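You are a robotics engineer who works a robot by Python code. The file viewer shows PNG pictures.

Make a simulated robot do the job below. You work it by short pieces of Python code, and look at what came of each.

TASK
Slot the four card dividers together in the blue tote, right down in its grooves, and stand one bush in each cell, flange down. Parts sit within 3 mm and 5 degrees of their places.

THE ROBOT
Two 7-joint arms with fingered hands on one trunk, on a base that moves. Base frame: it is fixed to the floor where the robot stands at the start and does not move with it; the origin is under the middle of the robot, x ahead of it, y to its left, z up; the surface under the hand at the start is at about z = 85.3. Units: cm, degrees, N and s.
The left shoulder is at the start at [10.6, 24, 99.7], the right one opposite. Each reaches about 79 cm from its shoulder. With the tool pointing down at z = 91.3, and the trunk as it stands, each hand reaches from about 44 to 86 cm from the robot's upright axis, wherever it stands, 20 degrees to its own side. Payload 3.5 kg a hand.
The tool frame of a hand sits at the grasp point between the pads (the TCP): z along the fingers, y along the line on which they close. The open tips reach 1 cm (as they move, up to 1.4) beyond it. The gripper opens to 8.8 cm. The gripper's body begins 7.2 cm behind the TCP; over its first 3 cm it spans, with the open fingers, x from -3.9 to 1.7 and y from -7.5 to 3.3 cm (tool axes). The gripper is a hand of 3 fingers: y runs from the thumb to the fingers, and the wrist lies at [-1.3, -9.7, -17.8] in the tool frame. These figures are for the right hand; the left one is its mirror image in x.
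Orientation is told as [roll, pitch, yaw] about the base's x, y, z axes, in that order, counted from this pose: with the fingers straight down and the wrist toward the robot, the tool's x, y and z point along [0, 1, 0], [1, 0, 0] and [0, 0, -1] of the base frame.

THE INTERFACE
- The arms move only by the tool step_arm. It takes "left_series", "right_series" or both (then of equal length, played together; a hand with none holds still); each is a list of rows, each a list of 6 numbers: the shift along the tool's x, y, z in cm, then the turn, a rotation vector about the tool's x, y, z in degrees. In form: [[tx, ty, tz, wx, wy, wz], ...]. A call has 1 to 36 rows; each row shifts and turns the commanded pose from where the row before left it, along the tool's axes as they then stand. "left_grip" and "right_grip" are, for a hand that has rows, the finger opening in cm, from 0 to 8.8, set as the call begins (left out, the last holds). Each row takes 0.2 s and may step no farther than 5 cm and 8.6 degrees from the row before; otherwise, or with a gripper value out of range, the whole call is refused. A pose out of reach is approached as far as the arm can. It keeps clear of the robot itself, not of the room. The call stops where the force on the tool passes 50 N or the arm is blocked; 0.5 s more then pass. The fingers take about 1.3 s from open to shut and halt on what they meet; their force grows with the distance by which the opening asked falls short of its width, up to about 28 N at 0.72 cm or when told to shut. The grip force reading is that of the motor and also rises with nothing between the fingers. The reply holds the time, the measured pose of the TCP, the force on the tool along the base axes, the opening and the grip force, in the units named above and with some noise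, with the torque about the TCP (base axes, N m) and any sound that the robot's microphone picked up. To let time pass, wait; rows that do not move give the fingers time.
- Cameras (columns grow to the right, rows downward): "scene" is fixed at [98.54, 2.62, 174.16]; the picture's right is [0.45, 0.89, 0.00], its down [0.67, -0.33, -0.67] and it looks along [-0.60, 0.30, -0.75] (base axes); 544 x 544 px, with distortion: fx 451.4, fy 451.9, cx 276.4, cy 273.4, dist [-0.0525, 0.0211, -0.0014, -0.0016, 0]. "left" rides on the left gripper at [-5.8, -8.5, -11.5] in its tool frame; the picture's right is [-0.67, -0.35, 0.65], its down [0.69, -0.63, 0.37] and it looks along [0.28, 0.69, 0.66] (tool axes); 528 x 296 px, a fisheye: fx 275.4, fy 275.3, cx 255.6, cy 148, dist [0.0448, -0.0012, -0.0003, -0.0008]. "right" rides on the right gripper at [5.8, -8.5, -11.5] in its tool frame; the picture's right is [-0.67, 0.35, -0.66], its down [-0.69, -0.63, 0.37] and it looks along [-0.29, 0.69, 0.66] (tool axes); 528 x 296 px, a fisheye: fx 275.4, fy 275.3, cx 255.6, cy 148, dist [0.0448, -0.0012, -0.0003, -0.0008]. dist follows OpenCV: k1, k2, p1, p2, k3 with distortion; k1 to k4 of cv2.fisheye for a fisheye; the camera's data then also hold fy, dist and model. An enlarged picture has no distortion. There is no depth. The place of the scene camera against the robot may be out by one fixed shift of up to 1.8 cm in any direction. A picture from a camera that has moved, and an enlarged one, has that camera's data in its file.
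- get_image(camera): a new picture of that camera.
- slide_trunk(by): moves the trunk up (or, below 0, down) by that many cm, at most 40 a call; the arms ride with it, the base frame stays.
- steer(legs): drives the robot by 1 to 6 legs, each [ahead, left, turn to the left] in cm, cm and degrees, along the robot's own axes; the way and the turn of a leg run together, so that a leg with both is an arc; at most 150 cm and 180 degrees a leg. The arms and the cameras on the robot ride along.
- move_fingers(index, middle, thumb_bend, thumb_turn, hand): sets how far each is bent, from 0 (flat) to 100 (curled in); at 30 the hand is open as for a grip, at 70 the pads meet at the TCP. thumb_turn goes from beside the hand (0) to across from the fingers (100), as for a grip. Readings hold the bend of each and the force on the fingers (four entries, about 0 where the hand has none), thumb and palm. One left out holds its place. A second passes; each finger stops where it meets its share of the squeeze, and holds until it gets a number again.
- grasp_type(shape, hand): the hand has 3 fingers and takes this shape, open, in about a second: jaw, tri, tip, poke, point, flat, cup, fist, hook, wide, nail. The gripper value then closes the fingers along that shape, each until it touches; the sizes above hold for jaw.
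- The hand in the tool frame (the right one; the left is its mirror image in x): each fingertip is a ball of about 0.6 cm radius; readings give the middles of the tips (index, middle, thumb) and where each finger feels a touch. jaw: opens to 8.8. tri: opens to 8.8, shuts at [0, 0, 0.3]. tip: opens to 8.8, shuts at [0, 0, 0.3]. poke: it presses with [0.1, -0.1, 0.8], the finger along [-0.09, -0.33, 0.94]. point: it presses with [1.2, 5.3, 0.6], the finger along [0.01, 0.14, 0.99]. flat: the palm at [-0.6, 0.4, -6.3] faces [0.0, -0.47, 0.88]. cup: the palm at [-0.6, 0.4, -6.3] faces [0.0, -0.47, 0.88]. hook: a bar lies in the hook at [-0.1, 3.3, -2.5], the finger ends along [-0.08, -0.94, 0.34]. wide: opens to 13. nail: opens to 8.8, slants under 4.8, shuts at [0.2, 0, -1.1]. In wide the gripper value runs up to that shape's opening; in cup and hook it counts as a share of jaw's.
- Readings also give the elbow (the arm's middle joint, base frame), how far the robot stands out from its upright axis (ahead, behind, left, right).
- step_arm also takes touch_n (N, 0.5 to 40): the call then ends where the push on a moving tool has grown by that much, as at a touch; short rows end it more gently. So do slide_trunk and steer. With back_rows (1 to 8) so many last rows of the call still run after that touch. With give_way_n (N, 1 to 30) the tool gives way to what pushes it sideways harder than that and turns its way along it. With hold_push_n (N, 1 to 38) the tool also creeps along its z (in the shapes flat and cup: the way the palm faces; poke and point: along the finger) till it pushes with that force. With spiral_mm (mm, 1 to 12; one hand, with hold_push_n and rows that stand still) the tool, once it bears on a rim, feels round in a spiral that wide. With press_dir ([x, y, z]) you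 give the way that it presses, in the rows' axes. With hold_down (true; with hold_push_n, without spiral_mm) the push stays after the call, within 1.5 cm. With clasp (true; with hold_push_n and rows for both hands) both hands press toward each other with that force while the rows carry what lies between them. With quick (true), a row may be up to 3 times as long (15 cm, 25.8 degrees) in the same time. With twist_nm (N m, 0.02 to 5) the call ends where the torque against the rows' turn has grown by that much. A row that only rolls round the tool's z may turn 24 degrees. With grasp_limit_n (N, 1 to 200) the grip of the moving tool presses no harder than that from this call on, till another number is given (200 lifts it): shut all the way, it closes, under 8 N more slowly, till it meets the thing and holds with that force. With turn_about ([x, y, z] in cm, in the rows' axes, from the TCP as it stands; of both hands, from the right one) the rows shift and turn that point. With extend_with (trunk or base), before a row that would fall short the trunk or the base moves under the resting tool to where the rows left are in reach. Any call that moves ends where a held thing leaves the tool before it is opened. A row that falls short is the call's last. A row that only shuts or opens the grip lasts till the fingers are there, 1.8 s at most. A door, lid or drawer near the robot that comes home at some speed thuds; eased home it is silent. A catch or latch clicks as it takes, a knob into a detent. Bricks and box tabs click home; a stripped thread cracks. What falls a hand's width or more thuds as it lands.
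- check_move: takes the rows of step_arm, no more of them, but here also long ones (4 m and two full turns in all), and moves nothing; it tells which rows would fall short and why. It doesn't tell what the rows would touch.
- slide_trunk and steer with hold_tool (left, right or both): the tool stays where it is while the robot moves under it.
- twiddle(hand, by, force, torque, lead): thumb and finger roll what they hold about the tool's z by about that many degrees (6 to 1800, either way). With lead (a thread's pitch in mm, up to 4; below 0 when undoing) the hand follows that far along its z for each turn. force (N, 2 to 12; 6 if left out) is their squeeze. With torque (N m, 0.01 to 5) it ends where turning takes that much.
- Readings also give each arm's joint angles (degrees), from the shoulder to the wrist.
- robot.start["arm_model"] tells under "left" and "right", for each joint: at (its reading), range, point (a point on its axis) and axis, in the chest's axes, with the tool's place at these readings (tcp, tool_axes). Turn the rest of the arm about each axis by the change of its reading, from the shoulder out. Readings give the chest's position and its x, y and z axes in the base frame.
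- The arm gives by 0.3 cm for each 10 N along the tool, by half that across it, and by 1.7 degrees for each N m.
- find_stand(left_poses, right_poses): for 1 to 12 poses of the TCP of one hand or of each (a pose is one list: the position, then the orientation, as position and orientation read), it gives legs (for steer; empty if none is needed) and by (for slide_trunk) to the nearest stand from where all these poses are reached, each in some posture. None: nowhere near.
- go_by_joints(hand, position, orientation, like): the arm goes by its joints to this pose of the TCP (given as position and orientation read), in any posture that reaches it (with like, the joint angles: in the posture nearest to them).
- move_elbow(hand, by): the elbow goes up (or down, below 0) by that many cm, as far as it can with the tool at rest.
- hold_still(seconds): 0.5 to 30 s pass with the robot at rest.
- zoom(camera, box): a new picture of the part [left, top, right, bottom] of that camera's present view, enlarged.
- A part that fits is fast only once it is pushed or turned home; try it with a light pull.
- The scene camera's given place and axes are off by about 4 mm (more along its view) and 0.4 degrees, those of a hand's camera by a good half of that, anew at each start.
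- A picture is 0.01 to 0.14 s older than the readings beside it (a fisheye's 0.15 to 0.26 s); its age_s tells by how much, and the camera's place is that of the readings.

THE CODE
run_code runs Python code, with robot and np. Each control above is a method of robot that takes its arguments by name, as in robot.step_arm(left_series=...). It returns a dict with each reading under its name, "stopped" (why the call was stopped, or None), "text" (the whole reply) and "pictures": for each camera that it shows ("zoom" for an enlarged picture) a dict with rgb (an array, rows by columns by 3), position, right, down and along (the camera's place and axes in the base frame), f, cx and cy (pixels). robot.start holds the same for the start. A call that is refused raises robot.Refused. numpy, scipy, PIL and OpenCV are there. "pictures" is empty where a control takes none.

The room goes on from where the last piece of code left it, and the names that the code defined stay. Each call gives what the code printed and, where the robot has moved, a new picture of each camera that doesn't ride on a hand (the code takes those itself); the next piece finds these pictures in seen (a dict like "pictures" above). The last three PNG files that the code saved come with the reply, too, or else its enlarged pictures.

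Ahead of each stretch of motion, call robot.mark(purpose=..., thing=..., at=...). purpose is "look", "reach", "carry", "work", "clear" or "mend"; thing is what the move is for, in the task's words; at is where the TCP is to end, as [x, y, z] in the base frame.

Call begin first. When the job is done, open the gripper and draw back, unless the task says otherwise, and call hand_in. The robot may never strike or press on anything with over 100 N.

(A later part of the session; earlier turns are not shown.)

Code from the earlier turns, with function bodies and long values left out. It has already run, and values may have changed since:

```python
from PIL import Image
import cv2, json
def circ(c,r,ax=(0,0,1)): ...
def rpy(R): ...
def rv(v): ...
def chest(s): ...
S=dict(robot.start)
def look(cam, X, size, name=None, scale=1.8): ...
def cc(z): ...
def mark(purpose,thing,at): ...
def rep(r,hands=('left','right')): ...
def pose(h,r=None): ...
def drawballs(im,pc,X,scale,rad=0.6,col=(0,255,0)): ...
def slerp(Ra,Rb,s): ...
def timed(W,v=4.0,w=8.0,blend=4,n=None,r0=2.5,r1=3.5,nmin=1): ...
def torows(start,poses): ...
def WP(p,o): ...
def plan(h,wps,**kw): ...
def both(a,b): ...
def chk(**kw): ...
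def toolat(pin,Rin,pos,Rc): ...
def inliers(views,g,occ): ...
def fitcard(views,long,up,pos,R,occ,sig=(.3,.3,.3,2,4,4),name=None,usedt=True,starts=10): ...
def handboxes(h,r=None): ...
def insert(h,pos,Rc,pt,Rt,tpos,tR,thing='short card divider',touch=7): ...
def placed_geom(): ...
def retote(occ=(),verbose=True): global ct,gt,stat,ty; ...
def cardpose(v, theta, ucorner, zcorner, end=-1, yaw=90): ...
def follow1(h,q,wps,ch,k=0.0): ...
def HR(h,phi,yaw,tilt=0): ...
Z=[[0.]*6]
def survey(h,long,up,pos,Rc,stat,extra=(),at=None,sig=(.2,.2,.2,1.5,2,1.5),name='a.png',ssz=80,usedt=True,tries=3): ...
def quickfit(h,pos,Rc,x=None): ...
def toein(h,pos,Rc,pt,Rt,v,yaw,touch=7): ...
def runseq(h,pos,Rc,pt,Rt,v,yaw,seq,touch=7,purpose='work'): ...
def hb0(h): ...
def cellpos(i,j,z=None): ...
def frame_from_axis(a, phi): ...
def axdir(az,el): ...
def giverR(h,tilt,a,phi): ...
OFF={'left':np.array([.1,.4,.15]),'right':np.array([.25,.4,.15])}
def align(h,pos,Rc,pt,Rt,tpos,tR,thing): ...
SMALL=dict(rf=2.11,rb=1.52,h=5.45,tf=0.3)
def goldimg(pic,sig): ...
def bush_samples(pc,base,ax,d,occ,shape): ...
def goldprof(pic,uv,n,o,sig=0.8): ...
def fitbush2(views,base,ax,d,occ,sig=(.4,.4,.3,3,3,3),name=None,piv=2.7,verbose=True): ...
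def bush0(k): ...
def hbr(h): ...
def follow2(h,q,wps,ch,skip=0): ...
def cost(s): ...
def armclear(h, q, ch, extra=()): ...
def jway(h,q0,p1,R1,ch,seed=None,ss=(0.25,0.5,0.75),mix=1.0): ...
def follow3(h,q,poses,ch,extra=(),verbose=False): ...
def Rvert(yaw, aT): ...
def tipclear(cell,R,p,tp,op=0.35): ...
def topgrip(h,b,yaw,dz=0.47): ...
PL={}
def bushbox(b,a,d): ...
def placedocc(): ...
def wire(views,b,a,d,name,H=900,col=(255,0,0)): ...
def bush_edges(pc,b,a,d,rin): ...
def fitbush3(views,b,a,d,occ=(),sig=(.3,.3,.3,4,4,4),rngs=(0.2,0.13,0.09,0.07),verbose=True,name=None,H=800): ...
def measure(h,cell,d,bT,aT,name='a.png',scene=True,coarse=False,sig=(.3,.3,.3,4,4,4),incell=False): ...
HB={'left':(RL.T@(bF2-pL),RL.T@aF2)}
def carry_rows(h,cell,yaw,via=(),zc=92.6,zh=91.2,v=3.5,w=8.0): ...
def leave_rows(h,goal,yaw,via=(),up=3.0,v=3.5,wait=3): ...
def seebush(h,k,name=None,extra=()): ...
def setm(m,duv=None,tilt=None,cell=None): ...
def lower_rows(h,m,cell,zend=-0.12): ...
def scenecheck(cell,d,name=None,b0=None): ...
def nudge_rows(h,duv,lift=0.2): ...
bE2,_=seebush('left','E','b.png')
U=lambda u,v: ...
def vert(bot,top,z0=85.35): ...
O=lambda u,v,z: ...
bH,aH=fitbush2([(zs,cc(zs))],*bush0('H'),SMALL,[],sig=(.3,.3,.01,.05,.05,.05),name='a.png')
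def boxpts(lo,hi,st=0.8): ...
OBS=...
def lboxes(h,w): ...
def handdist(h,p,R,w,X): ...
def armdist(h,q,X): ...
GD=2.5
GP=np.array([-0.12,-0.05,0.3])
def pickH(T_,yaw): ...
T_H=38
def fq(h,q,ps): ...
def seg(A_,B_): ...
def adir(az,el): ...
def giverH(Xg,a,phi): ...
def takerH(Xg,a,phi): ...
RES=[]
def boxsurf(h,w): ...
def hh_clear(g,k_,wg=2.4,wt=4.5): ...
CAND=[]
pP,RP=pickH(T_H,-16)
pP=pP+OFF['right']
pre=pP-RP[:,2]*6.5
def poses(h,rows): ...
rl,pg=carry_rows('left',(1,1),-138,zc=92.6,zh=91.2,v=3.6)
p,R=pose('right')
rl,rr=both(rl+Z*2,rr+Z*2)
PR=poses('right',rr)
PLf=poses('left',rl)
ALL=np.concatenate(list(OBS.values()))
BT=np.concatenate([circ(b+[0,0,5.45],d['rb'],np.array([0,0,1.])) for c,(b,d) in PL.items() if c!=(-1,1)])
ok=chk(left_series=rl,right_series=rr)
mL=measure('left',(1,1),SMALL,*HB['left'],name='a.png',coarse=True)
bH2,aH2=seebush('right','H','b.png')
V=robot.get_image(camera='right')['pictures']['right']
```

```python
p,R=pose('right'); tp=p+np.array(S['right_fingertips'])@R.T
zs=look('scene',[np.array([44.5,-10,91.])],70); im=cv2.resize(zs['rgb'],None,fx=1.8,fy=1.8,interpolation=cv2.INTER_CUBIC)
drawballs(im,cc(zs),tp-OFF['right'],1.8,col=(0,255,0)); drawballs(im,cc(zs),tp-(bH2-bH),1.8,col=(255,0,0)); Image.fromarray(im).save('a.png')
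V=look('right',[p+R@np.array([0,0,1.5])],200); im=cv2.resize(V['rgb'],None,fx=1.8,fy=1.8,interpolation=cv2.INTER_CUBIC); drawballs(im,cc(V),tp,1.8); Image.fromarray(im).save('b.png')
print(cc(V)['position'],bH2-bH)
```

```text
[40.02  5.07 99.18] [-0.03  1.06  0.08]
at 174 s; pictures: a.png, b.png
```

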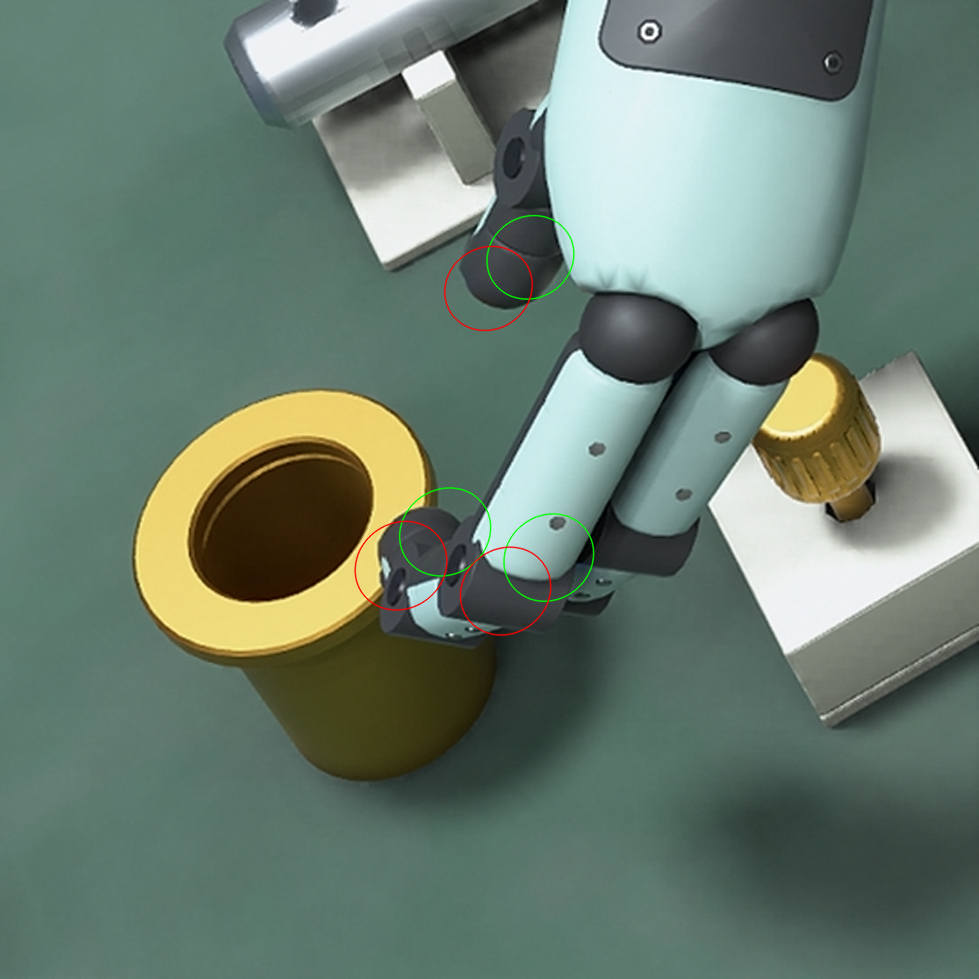

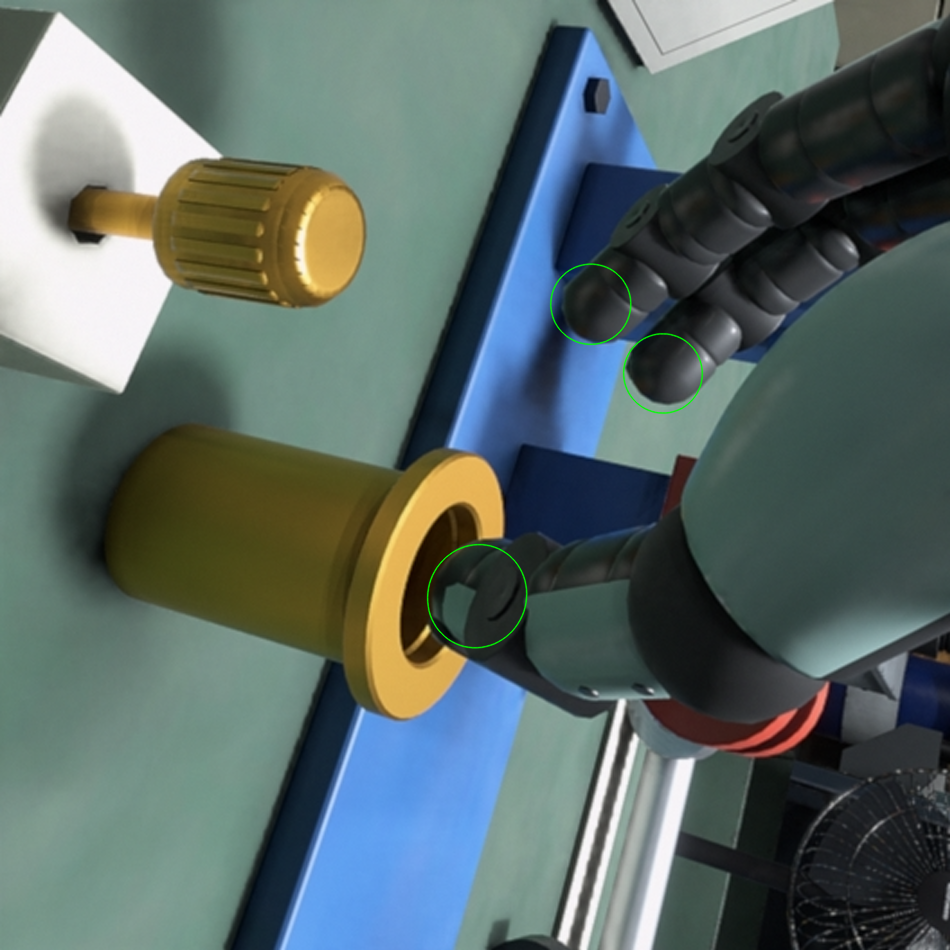

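```python
bHr=np.array([43.62,-12.12,90.84]); pP=bHr+[0,0,-GD]-RP@GP
rl,end=lower_rows('left',mL,(1,1),zend=-0.08); rl=rl; print(len(rl),end)
p,R=pose('right')
rr=Z*1+plan('right',[(pP-RP[:,2]*4.5,RP),(pP,RP)],v=0.9,blend=1,r0=2,r1=2.5); print(len(rr))
rl=Z*max(0,len(rr)-len(rl)+2)+rl
rl,rr=both(rl+Z*2,rr+Z*2)
print([round(float(handdist('right',p-np.array([0.15,0.7,0.1]),R,5.5,ALL)),1) for p,R in poses('right',rr)])
if chk(left_series=rl,right_series=rr):
    mark('carry','bush (small) into its middle cell',end)
    r=rep(robot.step_arm(left_series=rl,right_series=rr,right_grip=5.5,touch_n=4.5))
    mL2=measure('left',(1,1),SMALL,mL['bT'],mL['aT'],name='a.png'); bEc=scenecheck((1,1),SMALL); scenecheck((-1,1),SMALL)
    p,R=pose('right'); V=look('right',[bHr-[0,0,2.7]],170); vw=[(V,cc(V))]
    bH3,aH3=fitbush2(vw,bHr,[0,0,-1.],SMALL,hbr('right'),sig=(.3,.3,.2,.3,.3,.3)); wire(vw,bH3,aH3,SMALL,'b.png'); print('grip point in tool',R.T@(bH3-[0,0,GD]-p),GP)
    zs=look('scene',[np.array([44,-11,90.])],70,'c.png')
```

```text
12 [33.15 34.85 90.78]
11
[2.7, 2.7, 2.7, 2.3, 2.1, 2.1, 2.1, 2.1, 2.1, 1.7, 1.6, 1.6, 1.6, 1.6, 1.6]
t 178.8 stopped: None
left pos [33.06, 34.92, 91.04] ori [-0.5, 0.3, -137.9] F [0.2, 0.2, 0.0] T [-0.02, 0.01, 0.01] w 2.4 gf 11.1
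   tips [[-0.49, 1.67, 0.32], [0.93, 1.71, 0.22], [0.0, -1.92, 0.21]] ff [7.4, 3.2, 0.0, 0.1, 10.5, 0.0] q [50.0, 39.0, -52.5, 102.3, 122.0, -95.9, -35.2] elbow [30.66, 67.23, 107.08]
right pos [43.81, -11.64, 88.54] ori [-37.9, -0.2, -15.9] F [-1.3, -0.3, 0.5] T [0.04, 0.0, 0.0] w 5.53 gf 0.0
   tips [[0.48, 3.26, 0.38], [-1.02, 3.3, 0.3], [0.07, -3.4, 0.31]] ff [0.1, 0.1, 0.1, 0.1, 0.1, 0.0] q [84.4, 54.2, -114.3, 87.9, 57.7, -76.3, 96.0] elbow [18.24, -9.2, 123.16]
  * left_mean force : [0.28, 0.63, 0.18]
  * left_touch : [[-0.5, 1.37, 0.37], [0.8, 1.26, 0.27], [-0.21, -1.5, 0.22]]
  * right_mean force : [-0.06, -0.23, -0.07]
  * left joints allow a turn about the tool's z of : [200.0, -160.0]
  * right joints allow a turn about the tool's z of : [70.0, -110.0]
reported - true [0.38 0.46 0.44] turn [ 0.08 -0.04  0.01]
fit3 base [32.82 34.6  85.59] axis [0.002, -0.016, 1.0] [(133, 0.012), (170, 0.018)] wall 0.26
bush - cell (u,v,z) [-0.07  0.21 -0.02] tilt (u,v) deg [-0.  -0.9] in tool: top [ 0.06 -0.15 -0.43] axis [0.005, 0.006, -1.0]
(1, 1) off the middle (u,v) [-0.04  0.1 ]
(-1, 1) off the middle (u,v) [-0.06 -0.03]
bush base [ 43.44 -12.    90.94] axis [0.002, 0.001, -1.0] match [(87, 0.72)] sd [0.02 0.05 0.03 0.27 0.22]
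grip point in tool [-0.29 -0.25  0.36] [-0.12 -0.05  0.3 ]
at 179 s; pictures: scene, a.png, b.png, c.png
```

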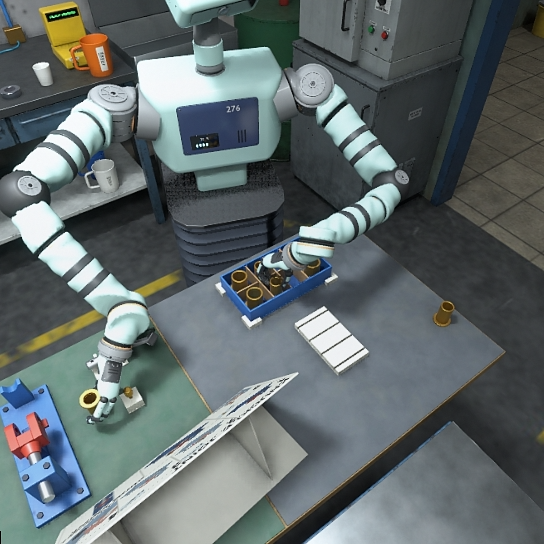

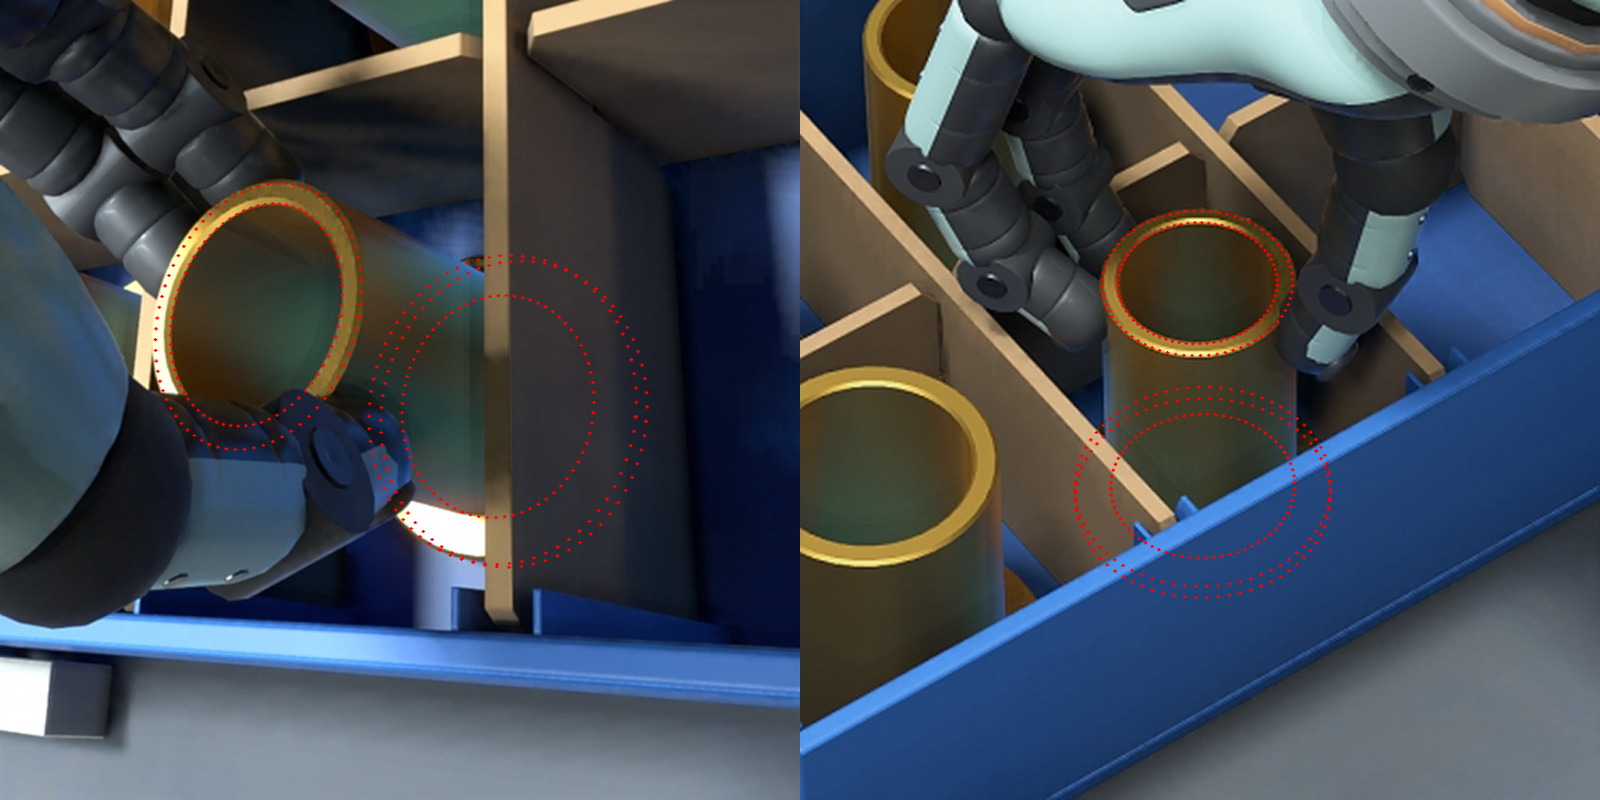

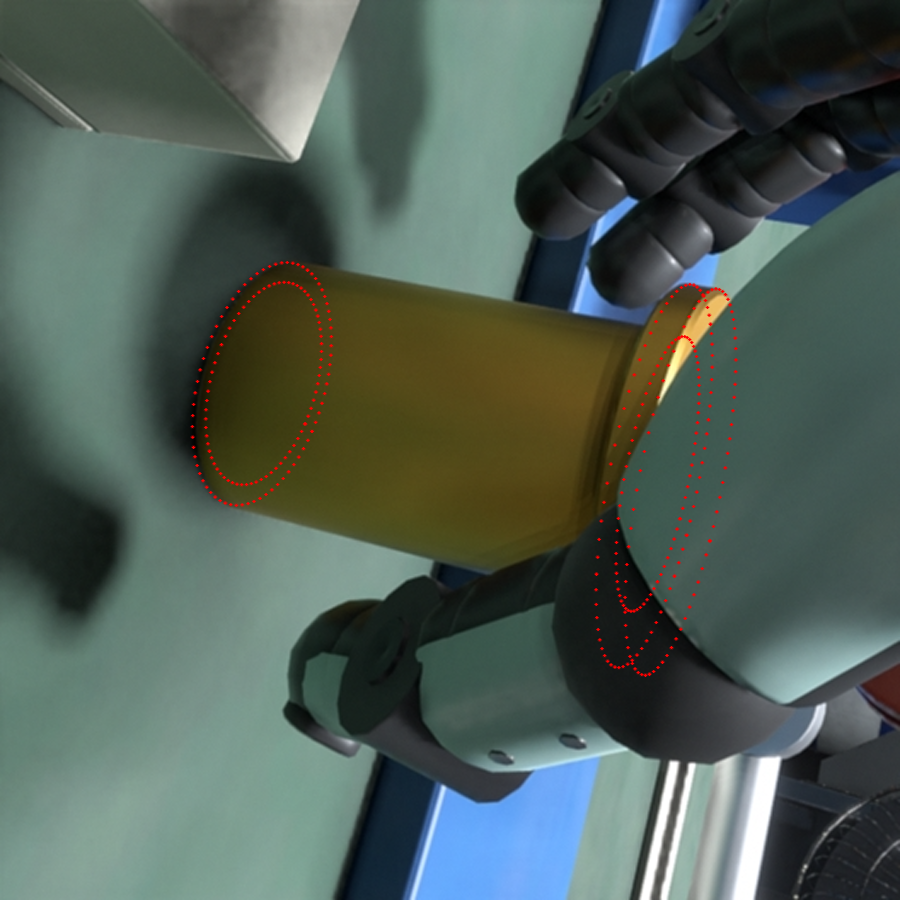

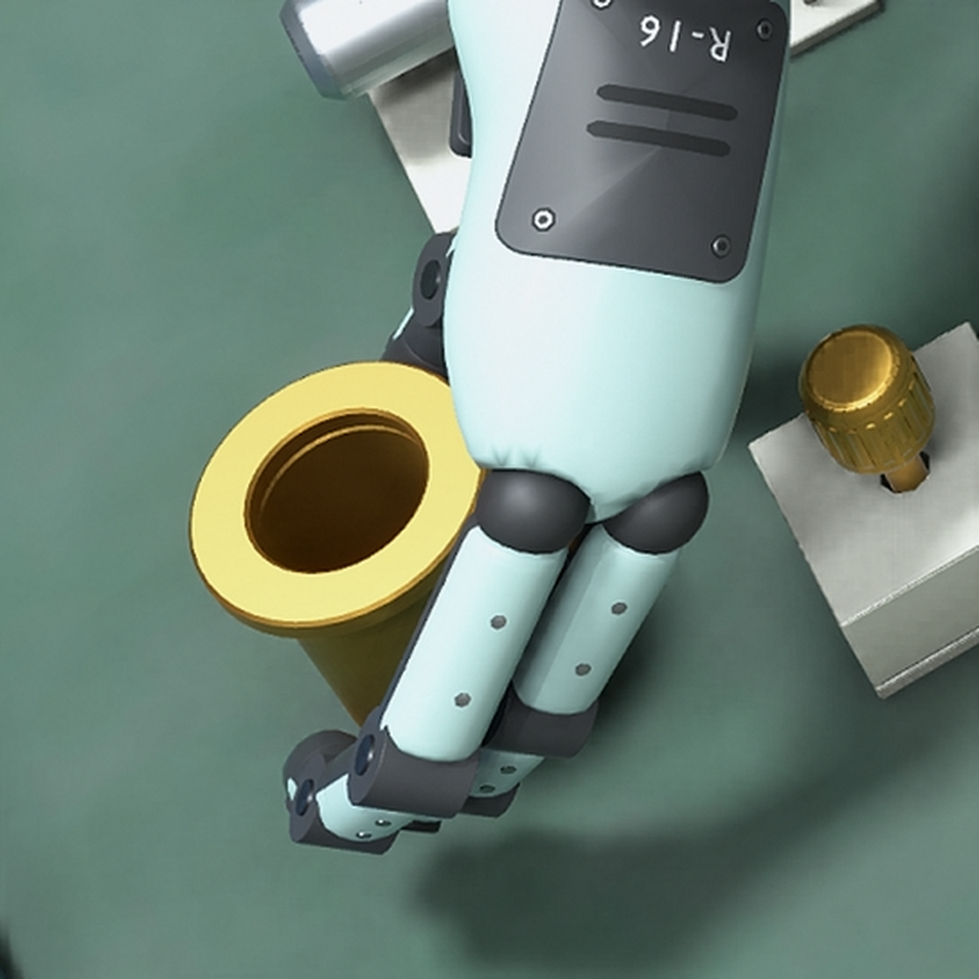

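```python
rl=nudge_rows('left',(0.05,-0.15),lift=0.15)+Z*3; rr=[[-0.14,-0.15,0.03,0,0,0]]+Z*6
mark('reach','bush (small, flange up)',pose('right')[0])
r=rep(robot.step_arm(left_series=rl,right_series=rr,right_grip=0,grasp_limit_n=11))
mL2=measure('left',(1,1),SMALL,mL2['bT'],mL2['aT'],name='a.png'); bEc=scenecheck((1,1),SMALL)
p,R=pose('right'); V=look('right',[bHr-[0,0,2.7]],170); vw=[(V,cc(V))]
bH3,aH3=fitbush2(vw,bH3,[0,0,-1.],SMALL,hbr('right'),sig=(.3,.3,.2,2,2,2)); wire(vw,bH3,aH3,SMALL,'b.png'); print('grip point in tool',R.T@(bH3+aH3*GD-p),R.T@aH3)
zs=look('scene',[np.array([44,-11,90.])],70,'c.png')
```

```text
t 180.7 stopped: None
left pos [33.13, 34.82, 90.99] ori [-0.5, 0.3, -137.9] F [1.4, -0.7, 0.2] T [-0.01, 0.0, 0.0] w 2.4 gf 11.3
   tips [[-0.49, 1.67, 0.32], [0.93, 1.71, 0.22], [0.0, -1.92, 0.21]] ff [7.5, 3.3, 0.0, 0.0, 10.3, 0.0] q [50.1, 38.7, -52.6, 102.0, 121.9, -95.9, -35.2] elbow [30.77, 67.28, 107.24]
right pos [43.64, -11.77, 88.66] ori [-37.9, -0.2, -15.9] F [-0.4, -0.9, 0.6] T [0.01, 0.02, 0.03] w 2.31 gf 7.9
   tips [[0.55, 1.6, 0.44], [-0.86, 1.75, 0.26], [0.02, -1.96, 0.25]] ff [4.0, 2.5, 0.1, 0.1, 6.8, 0.1] q [84.4, 54.4, -114.3, 88.2, 57.6, -76.4, 96.1] elbow [17.96, -9.29, 123.34]
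  * left_mean force : [-0.05, 0.39, -0.23]
  * left_touch : [[-0.57, 1.39, 0.33], [0.73, 1.29, 0.3], [-0.11, -1.54, 0.17]]
  * right_mean force : [0.37, 0.06, 0.12]
  * right_touch : [[0.27, 1.34, 0.54], [-0.93, 1.32, 0.25], [0.01, -1.58, 0.24]]
  * left joints allow a turn about the tool's z of : [200.0, -160.0]
  * right joints allow a turn about the tool's z of : [70.0, -110.0]
reported - true [0.4  0.31 0.48] turn [ 0.04 -0.19 -0.04]
fit3 base [32.89 34.57 85.6 ] axis [-0.004, -0.041, 0.999] [(142, 0.018), (182, 0.023)] wall 0.25
bush - cell (u,v,z) [-0.    0.16 -0.01] tilt (u,v) deg [-0.6 -2.3] in tool: top [ 0.21  0.01 -0.54] axis [0.018, 0.028, -0.999]
(1, 1) off the middle (u,v) [-0.04 -0.08]
bush base [ 43.47 -11.85  90.81] axis [0.004, -0.001, -1.0] match [(73, 0.75)] sd [0.04 0.08 0.05 1.31 0.76]
grip point in tool [ 0.12 -0.13  0.35] [0.61 0.   0.79]
at 181 s; pictures: scene, a.png, b.png, c.png
```

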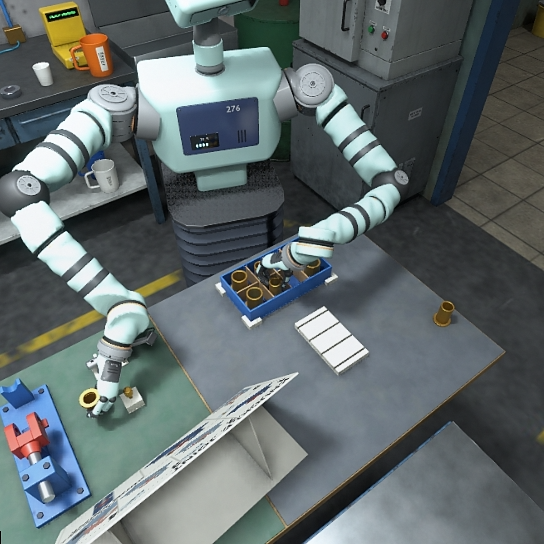

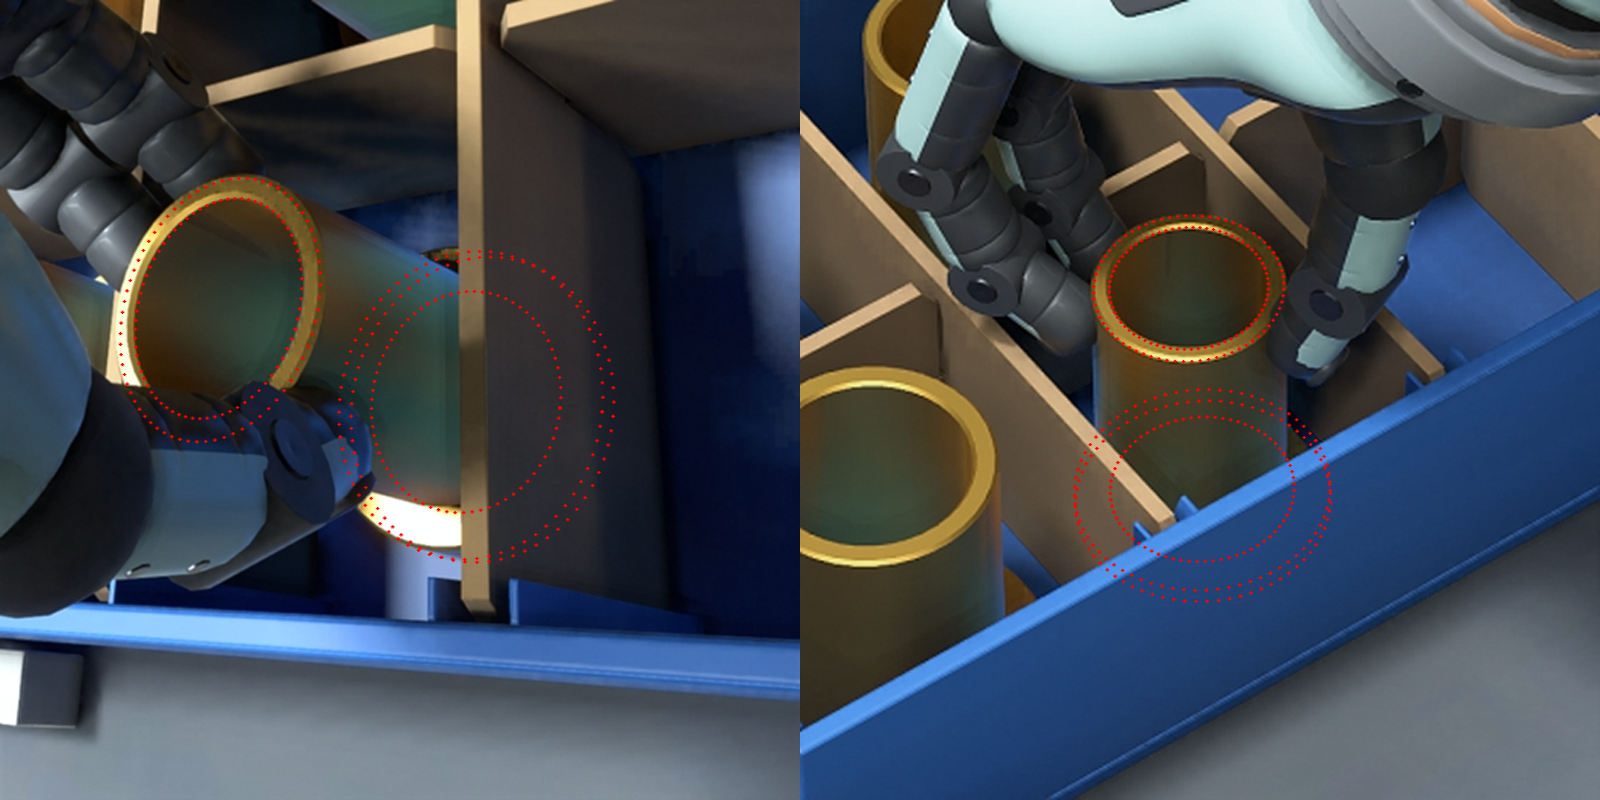

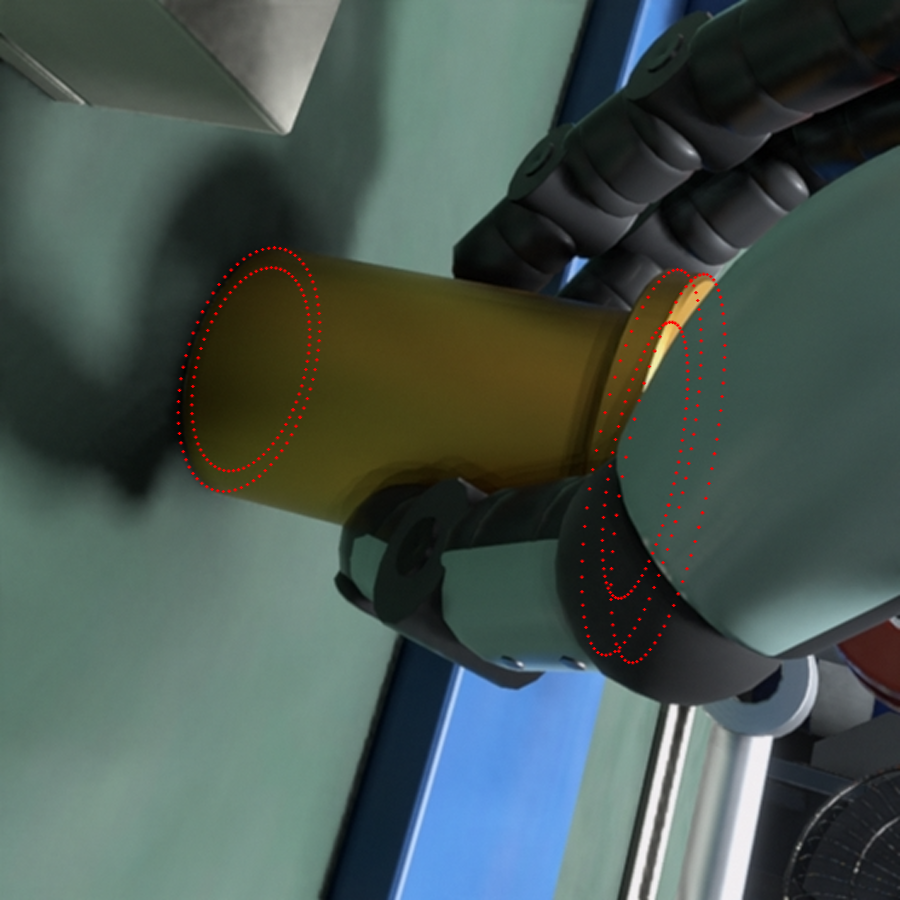

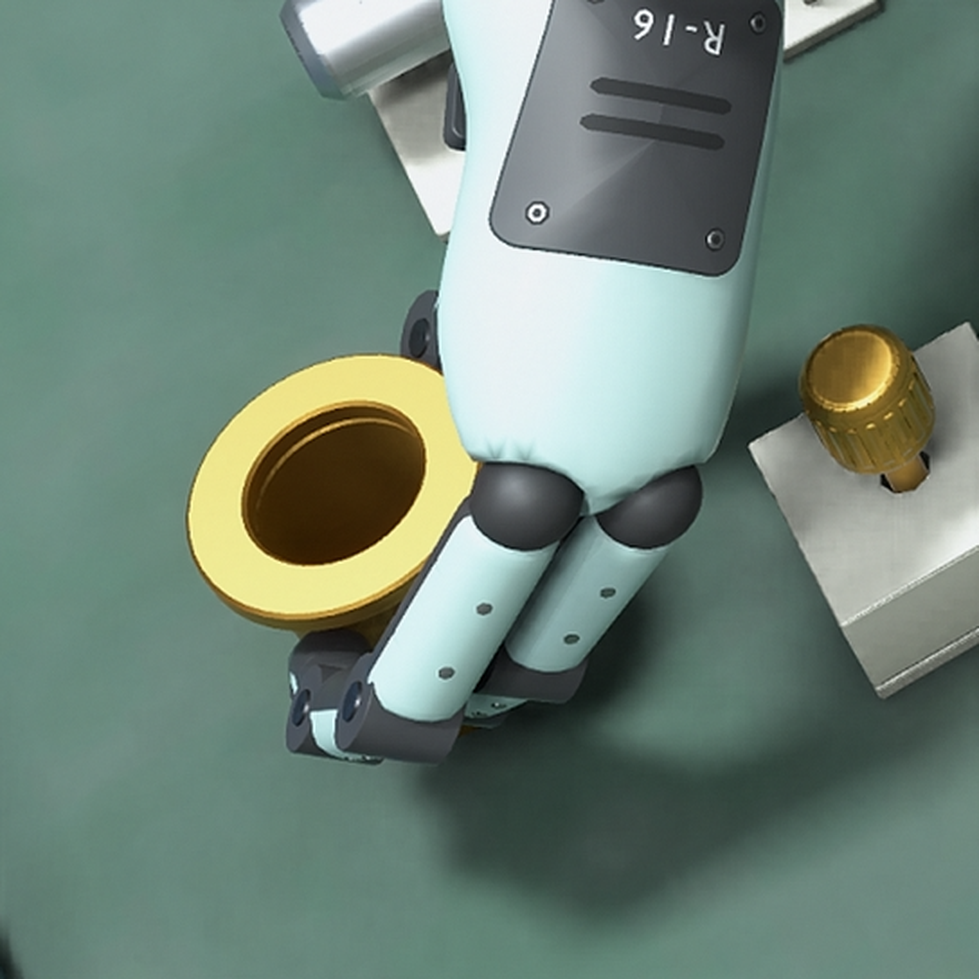

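```python
PL[(1,1)]=(bEc,SMALL); CH=chest(S)
qR=np.array(S['right_joint angles']); qL=np.array(S['left_joint angles']); pR,RR=pose('right'); pL,RL=pose('left')
def HOplan(Xg,az,el,pg_,pk_):
    a=adir(az,el); G1=giverH(np.array(Xg,float),a,pg_); K1=takerH(np.array(Xg,float),a,pk_); K0=(K1[0]+a*5,K1[1])
    WR=[(pR,RR),(pR+[0,0,7],RR),((pR+G1[0])/2+[0,0,3],slerp(RR,G1[1],0.5)),G1]; psR=timed(WR,v=3.6,w=8,blend=4,r0=3,r1=3.5)
    WL=[(pL,RL),(pL+[0,0,3],RL),K0]; psL=timed(WL,v=3.6,w=8,blend=1.5,r0=3,r1=3.5)
    rR,q1=follow3('right',qR,psR,CH); rL,q2=follow3('left',qL,psL+seg(K0,K1),CH)
    rF,q3=follow3('left',q2,timed([K1,WP(cellpos(1,2,98),(0,0,-138)),WP(cellpos(1,2,90.6),(0,0,-138))]),CH)
    return dict(a=a,G1=G1,K1=K1,K0=K0,psR=psR,psL=psL,rR=rR,rL=rL,rF=rF,q1=q1,q2=q2)
for Xg in ((38,24,106),(42,22,108),(40,18,106)):
  for az,el in ((-15,30),(-5,30),(-15,20)):
    for pg_,pk_ in ((30,100),(45,100)):
        o=HOplan(Xg,az,el,pg_,pk_); f=lambda r:[r[k] for k in('m','clear','jump','tot','n')]+[[int(v) for v in r['q']]]
        print(Xg,az,el,pg_,pk_,'R',f(o['rR']),'L',f(o['rL']),'F',f(o['rF'])[:5])
```

```text
(38, 24, 106) -15 30 30 100 R [23, 15.3, 7, 91, 21, [61, 64, -71, 111, 141, -19, 56]] L [16, 12.9, 4, 43, 15, [35, 26, -24, 94, 142, -68, -54]] F [22, 13.1, 5, 40, 13]
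(38, 24, 106) -15 30 45 100 R [4, 15.3, 8, 105, 21, [64, 60, -73, 102, 160, -38, 57]] L [16, 12.9, 4, 43, 15, [35, 26, -24, 94, 142, -68, -54]] F [22, 13.1, 5, 40, 13]
(38, 24, 106) -5 30 30 100 R [12, 15.3, 7, 98, 20, [60, 61, -68, 106, 152, -30, 43]] L [27, 12.4, 5, 48, 15, [30, 25, -21, 102, 131, -61, -55]] F [29, 12.9, 4, 46, 14]
(38, 24, 106) -5 30 45 100 R [0, 15.3, 8, 110, 21, [66, 58, -72, 96, 164, -47, 52]] L [27, 12.4, 5, 48, 15, [30, 25, -21, 102, 131, -61, -55]] F [29, 12.9, 4, 46, 14]
(38, 24, 106) -15 20 30 100 R [29, 15.3, 7, 87, 19, [75, 67, -83, 115, 118, -16, 81]] L [6, 10.0, 4, 44, 16, [32, 21, -21, 89, 152, -74, -64]] F [12, 10.5, 5, 45, 14]
(38, 24, 106) -15 20 45 100 R [19, 15.3, 8, 96, 20, [73, 63, -79, 106, 145, -35, 73]] L [6, 10.0, 4, 44, 16, [32, 21, -21, 89, 152, -74, -64]] F [12, 10.5, 5, 45, 14]
(42, 22, 108) -15 30 30 100 R [14, 15.3, 7, 96, 21, [64, 62, -69, 102, 150, -28, 53]] L [14, 14.0, 4, 42, 15, [44, 23, -23, 84, 145, -71, -54]] F [19, 13.1, 5, 42, 13]
(42, 22, 108) -15 30 45 100 R [0, 15.3, 8, 111, 21, [67, 58, -71, 92, 164, -47, 60]] L [14, 14.0, 4, 42, 15, [44, 23, -23, 84, 145, -71, -54]] F [19, 13.1, 5, 42, 13]
(42, 22, 108) -5 30 30 100 R [5, 15.3, 7, 103, 20, [65, 59, -68, 96, 159, -38, 43]] L [26, 13.0, 5, 48, 15, [38, 23, -21, 93, 133, -63, -55]] F [28, 13.1, 4, 45, 14]
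(42, 22, 108) -5 30 45 100 R [0, 15.3, 8, 119, 21, [66, 53, -66, 85, 164, -59, 58]] L [26, 13.0, 5, 48, 15, [38, 23, -21, 93, 133, -63, -55]] F [28, 13.1, 4, 45, 14]
(42, 22, 108) -15 20 30 100 R [30, 15.3, 7, 86, 19, [75, 65, -78, 106, 134, -26, 71]] L [5, 11.1, 4, 45, 16, [41, 19, -21, 78, 155, -76, -64]] F [10, 11.6, 5, 48, 14]
(42, 22, 108) -15 20 45 100 R [10, 15.3, 8, 100, 20, [76, 60, -78, 96, 154, -44, 70]] L [5, 11.1, 4, 45, 16, [41, 19, -21, 78, 155, -76, -64]] F [10, 11.6, 5, 48, 14]
(40, 18, 106) -15 30 30 100 R [4, 15.3, 7, 104, 21, [59, 67, -68, 103, 160, -32, 43]] L [21, 11.0, 4, 41, 15, [43, 17, -25, 83, 139, -68, -56]] F [25, 11.4, 5, 44, 13]
(40, 18, 106) -15 30 45 100 R [0, 15.3, 8, 120, 21, [60, 62, -65, 93, 164, -53, 58]] L [21, 11.0, 4, 41, 15, [43, 17, -25, 83, 139, -68, -56]] F [25, 11.4, 5, 44, 13]
(40, 18, 106) -5 30 30 100 R [0, 15.3, 8, 112, 20, [59, 64, -66, 97, 164, -43, 37]] L [32, 10.0, 4, 48, 15, [37, 16, -23, 92, 126, -60, -56]] F [30, 10.4, 5, 48, 14]
(40, 18, 106) -5 30 45 100 R [0, 15.3, 8, 127, 21, [59, 57, -61, 86, 164, -64, 57]] L [32, 10.0, 4, 48, 15, [37, 16, -23, 92, 126, -60, -56]] F [30, 10.4, 5, 48, 14]
(40, 18, 106) -15 20 30 100 R [21, 15.3, 7, 87, 19, [69, 70, -76, 107, 143, -28, 58]] L [11, 8.4, 4, 44, 16, [40, 13, -22, 77, 149, -74, -67]] F [16, 8.8, 5, 50, 14]
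(40, 18, 106) -15 20 45 100 R [5, 15.3, 8, 102, 20, [72, 66, -78, 97, 159, -46, 63]] L [11, 8.4, 4, 44, 16, [40, 13, -22, 77, 149, -74, -67]] F [16, 8.8, 5, 50, 14]
at 181 s; pictures: none, as the robot has not moved
```

```python
o=HOplan((39,24,107),-11,27,28,95); print(o['rR'],o['rL'],o['rF'],rpy(o['G1'][1]),rpy(o['K1'][1]),hh_clear(o['G1'],o['K1']),sep='\n')
rr=torows((pR,RR),o['psR']); rl=Z*3+torows((pL,RL),o['psL'])
rl,rr=both(rl+Z*2,rr+Z*2); print(len(rr),np.linalg.norm(np.array(rr)[:,3:],axis=1).max(),np.linalg.norm(np.array(rl)[:,3:],axis=1).max())
PR=poses('right',rr); PLf=poses('left',rl)
BT=np.concatenate([circ(b+[0,0,5.45],d['rb'],np.array([0,0,1.])) for c,(b,d) in PL.items()])
HB['right']=(RR.T@(bH3-pR),RR.T@aH3)
print('obstacles',[round(float(handdist('right',p-OFF['right'],R,2.4,ALL)),1) for p,R in PR])
print('held',[round(float(np.linalg.norm(ALL-(p+R@(HB['right'][0]+HB['right'][1]*4)),axis=1).min()),1) for p,R in PR])
print('left-bushes',[round(float(handdist('left',p-OFF['left'],R,3.5,BT)),1) for p,R in PLf])
print('hands',[round(float(hh_clear(a_,b_)[0])) for a_,b_ in zip(PR,PLf)])
print('bush-left',[round(float(handdist('left',*b_,3.5,circ(p+R@(HB['right'][0]+HB['right'][1]*5.45),1.52,R@HB['right'][1]))),1) for (p,R),b_ in zip(PR,PLf)])
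app=torows(o['K0'],seg(o['K0'],o['K1']))
print(chk(left_series=rl+app,right_series=rr+Z*len(app)))
```

```text
{'m': 25, 'clear': 15.3, 'e': 0.0, 'jump': 7, 'tot': 88, 'n': 20, 'q': [65.0, 64.0, -72.0, 110.0, 139.0, -21.0, 57.0]}
{'m': 20, 'clear': 12.5, 'e': 0.0, 'jump': 4, 'tot': 47, 'n': 16, 'q': [33.0, 25.0, -22.0, 97.0, 139.0, -62.0, -53.0]}
{'m': 24, 'clear': 13.0, 'e': 0.0, 'jump': 4, 'tot': 45, 'n': 14, 'q': [44.0, 46.0, -50.0, 108.0, 124.0, -96.0, -39.0]}
[83.29 29.07  5.45]
[  -0.08  -63.   -100.91]
(np.float64(6.2), np.float64(1.14))
22 7.759636599637739 7.139265191294774
obstacles [1.8, 2.9, 4.7, 4.7, 4.2, 4.6, 5.4, 6.1, 7.4, 9.3, 11.4, 13.4, 15.0, 15.7, 16.0, 16.3, 16.8, 17.1, 16.6, 16.4, 16.4, 16.4]
held [4.0, 4.4, 5.1, 4.4, 4.2, 5.0, 6.6, 8.8, 11.2, 13.2, 15.3, 17.6, 19.8, 20.2, 20.7, 21.5, 22.4, 23.3, 23.8, 24.0, 24.0, 24.0]
left-bushes [0.2, 0.2, 0.2, 0.2, 1.2, 3.0, 4.4, 5.8, 7.0, 8.3, 9.7, 11.1, 12.7, 13.6, 13.8, 13.9, 14.0, 14.0, 14.0, 14.0, 14.0, 14.0]
hands [24, 24, 24, 23, 22, 22, 21, 20, 19, 19, 18, 18, 17, 16, 15, 15, 13, 12, 11, 11, 11, 11]
bush-left [42.4, 42.2, 41.4, 38.7, 36.2, 33.4, 30.2, 27.3, 24.2, 21.4, 18.7, 16.3, 14.1, 12.4, 10.6, 8.5, 6.4, 4.8, 3.8, 3.4, 3.4, 3.4]
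True
at 181 s; pictures: scene
```

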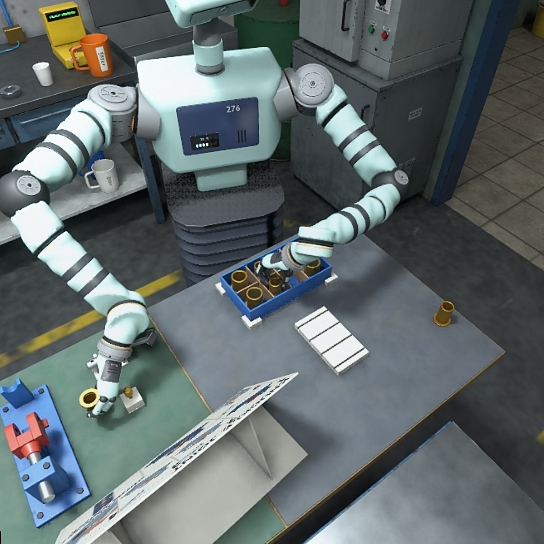

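```python
rr=Z*1+torows((pR,RR),o['psR']); rl=Z*3+torows((pL,RL),o['psL']); rl,rr=both(rl+Z*2,rr+Z*2)
mark('carry','bush (small, flange up) to the other hand, to turn it over',o['G1'][0])
r=rep(robot.step_arm(left_series=rl,right_series=rr,left_grip=3.5))
pR,RR=pose('right'); pL,RL=pose('left'); b0=pR+RR@HB['right'][0]; a0=RR@HB['right'][1]
VR=look('right',[b0+a0*2.7],170); VL=look('left',[b0+a0*2.7],150); zs=look('scene',[b0+a0*2.7-OFF['right']],70,'c.png')
bR,aR=fitbush2([(VR,cc(VR))],b0,a0,SMALL,hbr('right'),sig=(.3,.3,.3,4,4,4)); wire([(VR,cc(VR))],bR,aR,SMALL,'a.png')
bL,aL=fitbush2([(VL,cc(VL))],bR,aR,SMALL,hbr('left'),sig=(.5,.5,.5,3,3,3)); bL,aL=fitbush3([(VL,cc(VL))],bL,aL,SMALL,name='b.png')
print('right tool',RR.T@(bR+aR*GD-pR),RR.T@aR,'| left tool: top',RL.T@(bL+aL*5.45-pL),RL.T@aL,RL.T@aR)
```

```text
t 186.2 stopped: None
left pos [40.13, 30.37, 110.19] ori [-0.5, -63.0, -100.7] F [-0.2, 0.1, 0.0] T [0.02, -0.01, -0.01] w 3.4 gf 0.1
   tips [[-0.6, 2.35, 0.27], [0.94, 2.31, 0.33], [0.03, -2.45, 0.29]] ff [0.0, 0.1, 0.0, 0.0, 0.0, 0.0] q [31.4, 30.2, -17.7, 100.1, 143.9, -65.3, -50.2] elbow [24.28, 68.01, 100.39]
right pos [39.32, 23.4, 107.07] ori [83.3, 29.6, 5.4] F [0.9, -1.0, -2.0] T [0.01, 0.01, 0.0] w 2.39 gf 10.7
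   tips [[0.42, 1.53, 0.3], [-0.86, 1.75, 0.26], [0.02, -1.99, 0.25]] ff [5.3, 4.1, 0.1, 0.1, 9.0, 0.0] q [64.0, 63.9, -71.3, 110.2, 137.9, -21.9, 57.9] elbow [11.72, -13.52, 119.27]
  * left_mean force : [0.36, 0.57, -0.5]
  * right_mean force : [0.08, -0.01, -1.01]
  * right_touch : [[0.43, 1.28, 0.41], [-0.94, 1.4, 0.28], [-0.02, -1.6, 0.32]]
  * left joints allow a turn about the tool's z of : [70.0, -40.0]
  * right joints allow a turn about the tool's z of : [90.0, -110.0]
bush base [ 38.56  21.61 106.02] axis [0.155, 0.896, 0.415] match [(65, 0.89)] sd [0.04 0.11 0.08 1.91 3.61]
bush base [ 38.71  22.05 105.8 ] axis [0.147, 0.897, 0.416] match [(99, 0.61)] sd [0.02 0.13 0.02 0.8  2.69]
fit3 base [ 38.7   22.16 105.83] axis [0.159, 0.891, 0.425] [(285, 0.012)] wall 0.24
right tool [-0.12 -0.28  0.5 ] [0.58 0.   0.82] | left tool: top [ 0.11 -0.28  3.96] [-0.02 -0.03 -1.  ] [-0.02 -0.04 -1.  ]
at 186 s; pictures: scene, c.png, a.png, b.png
```

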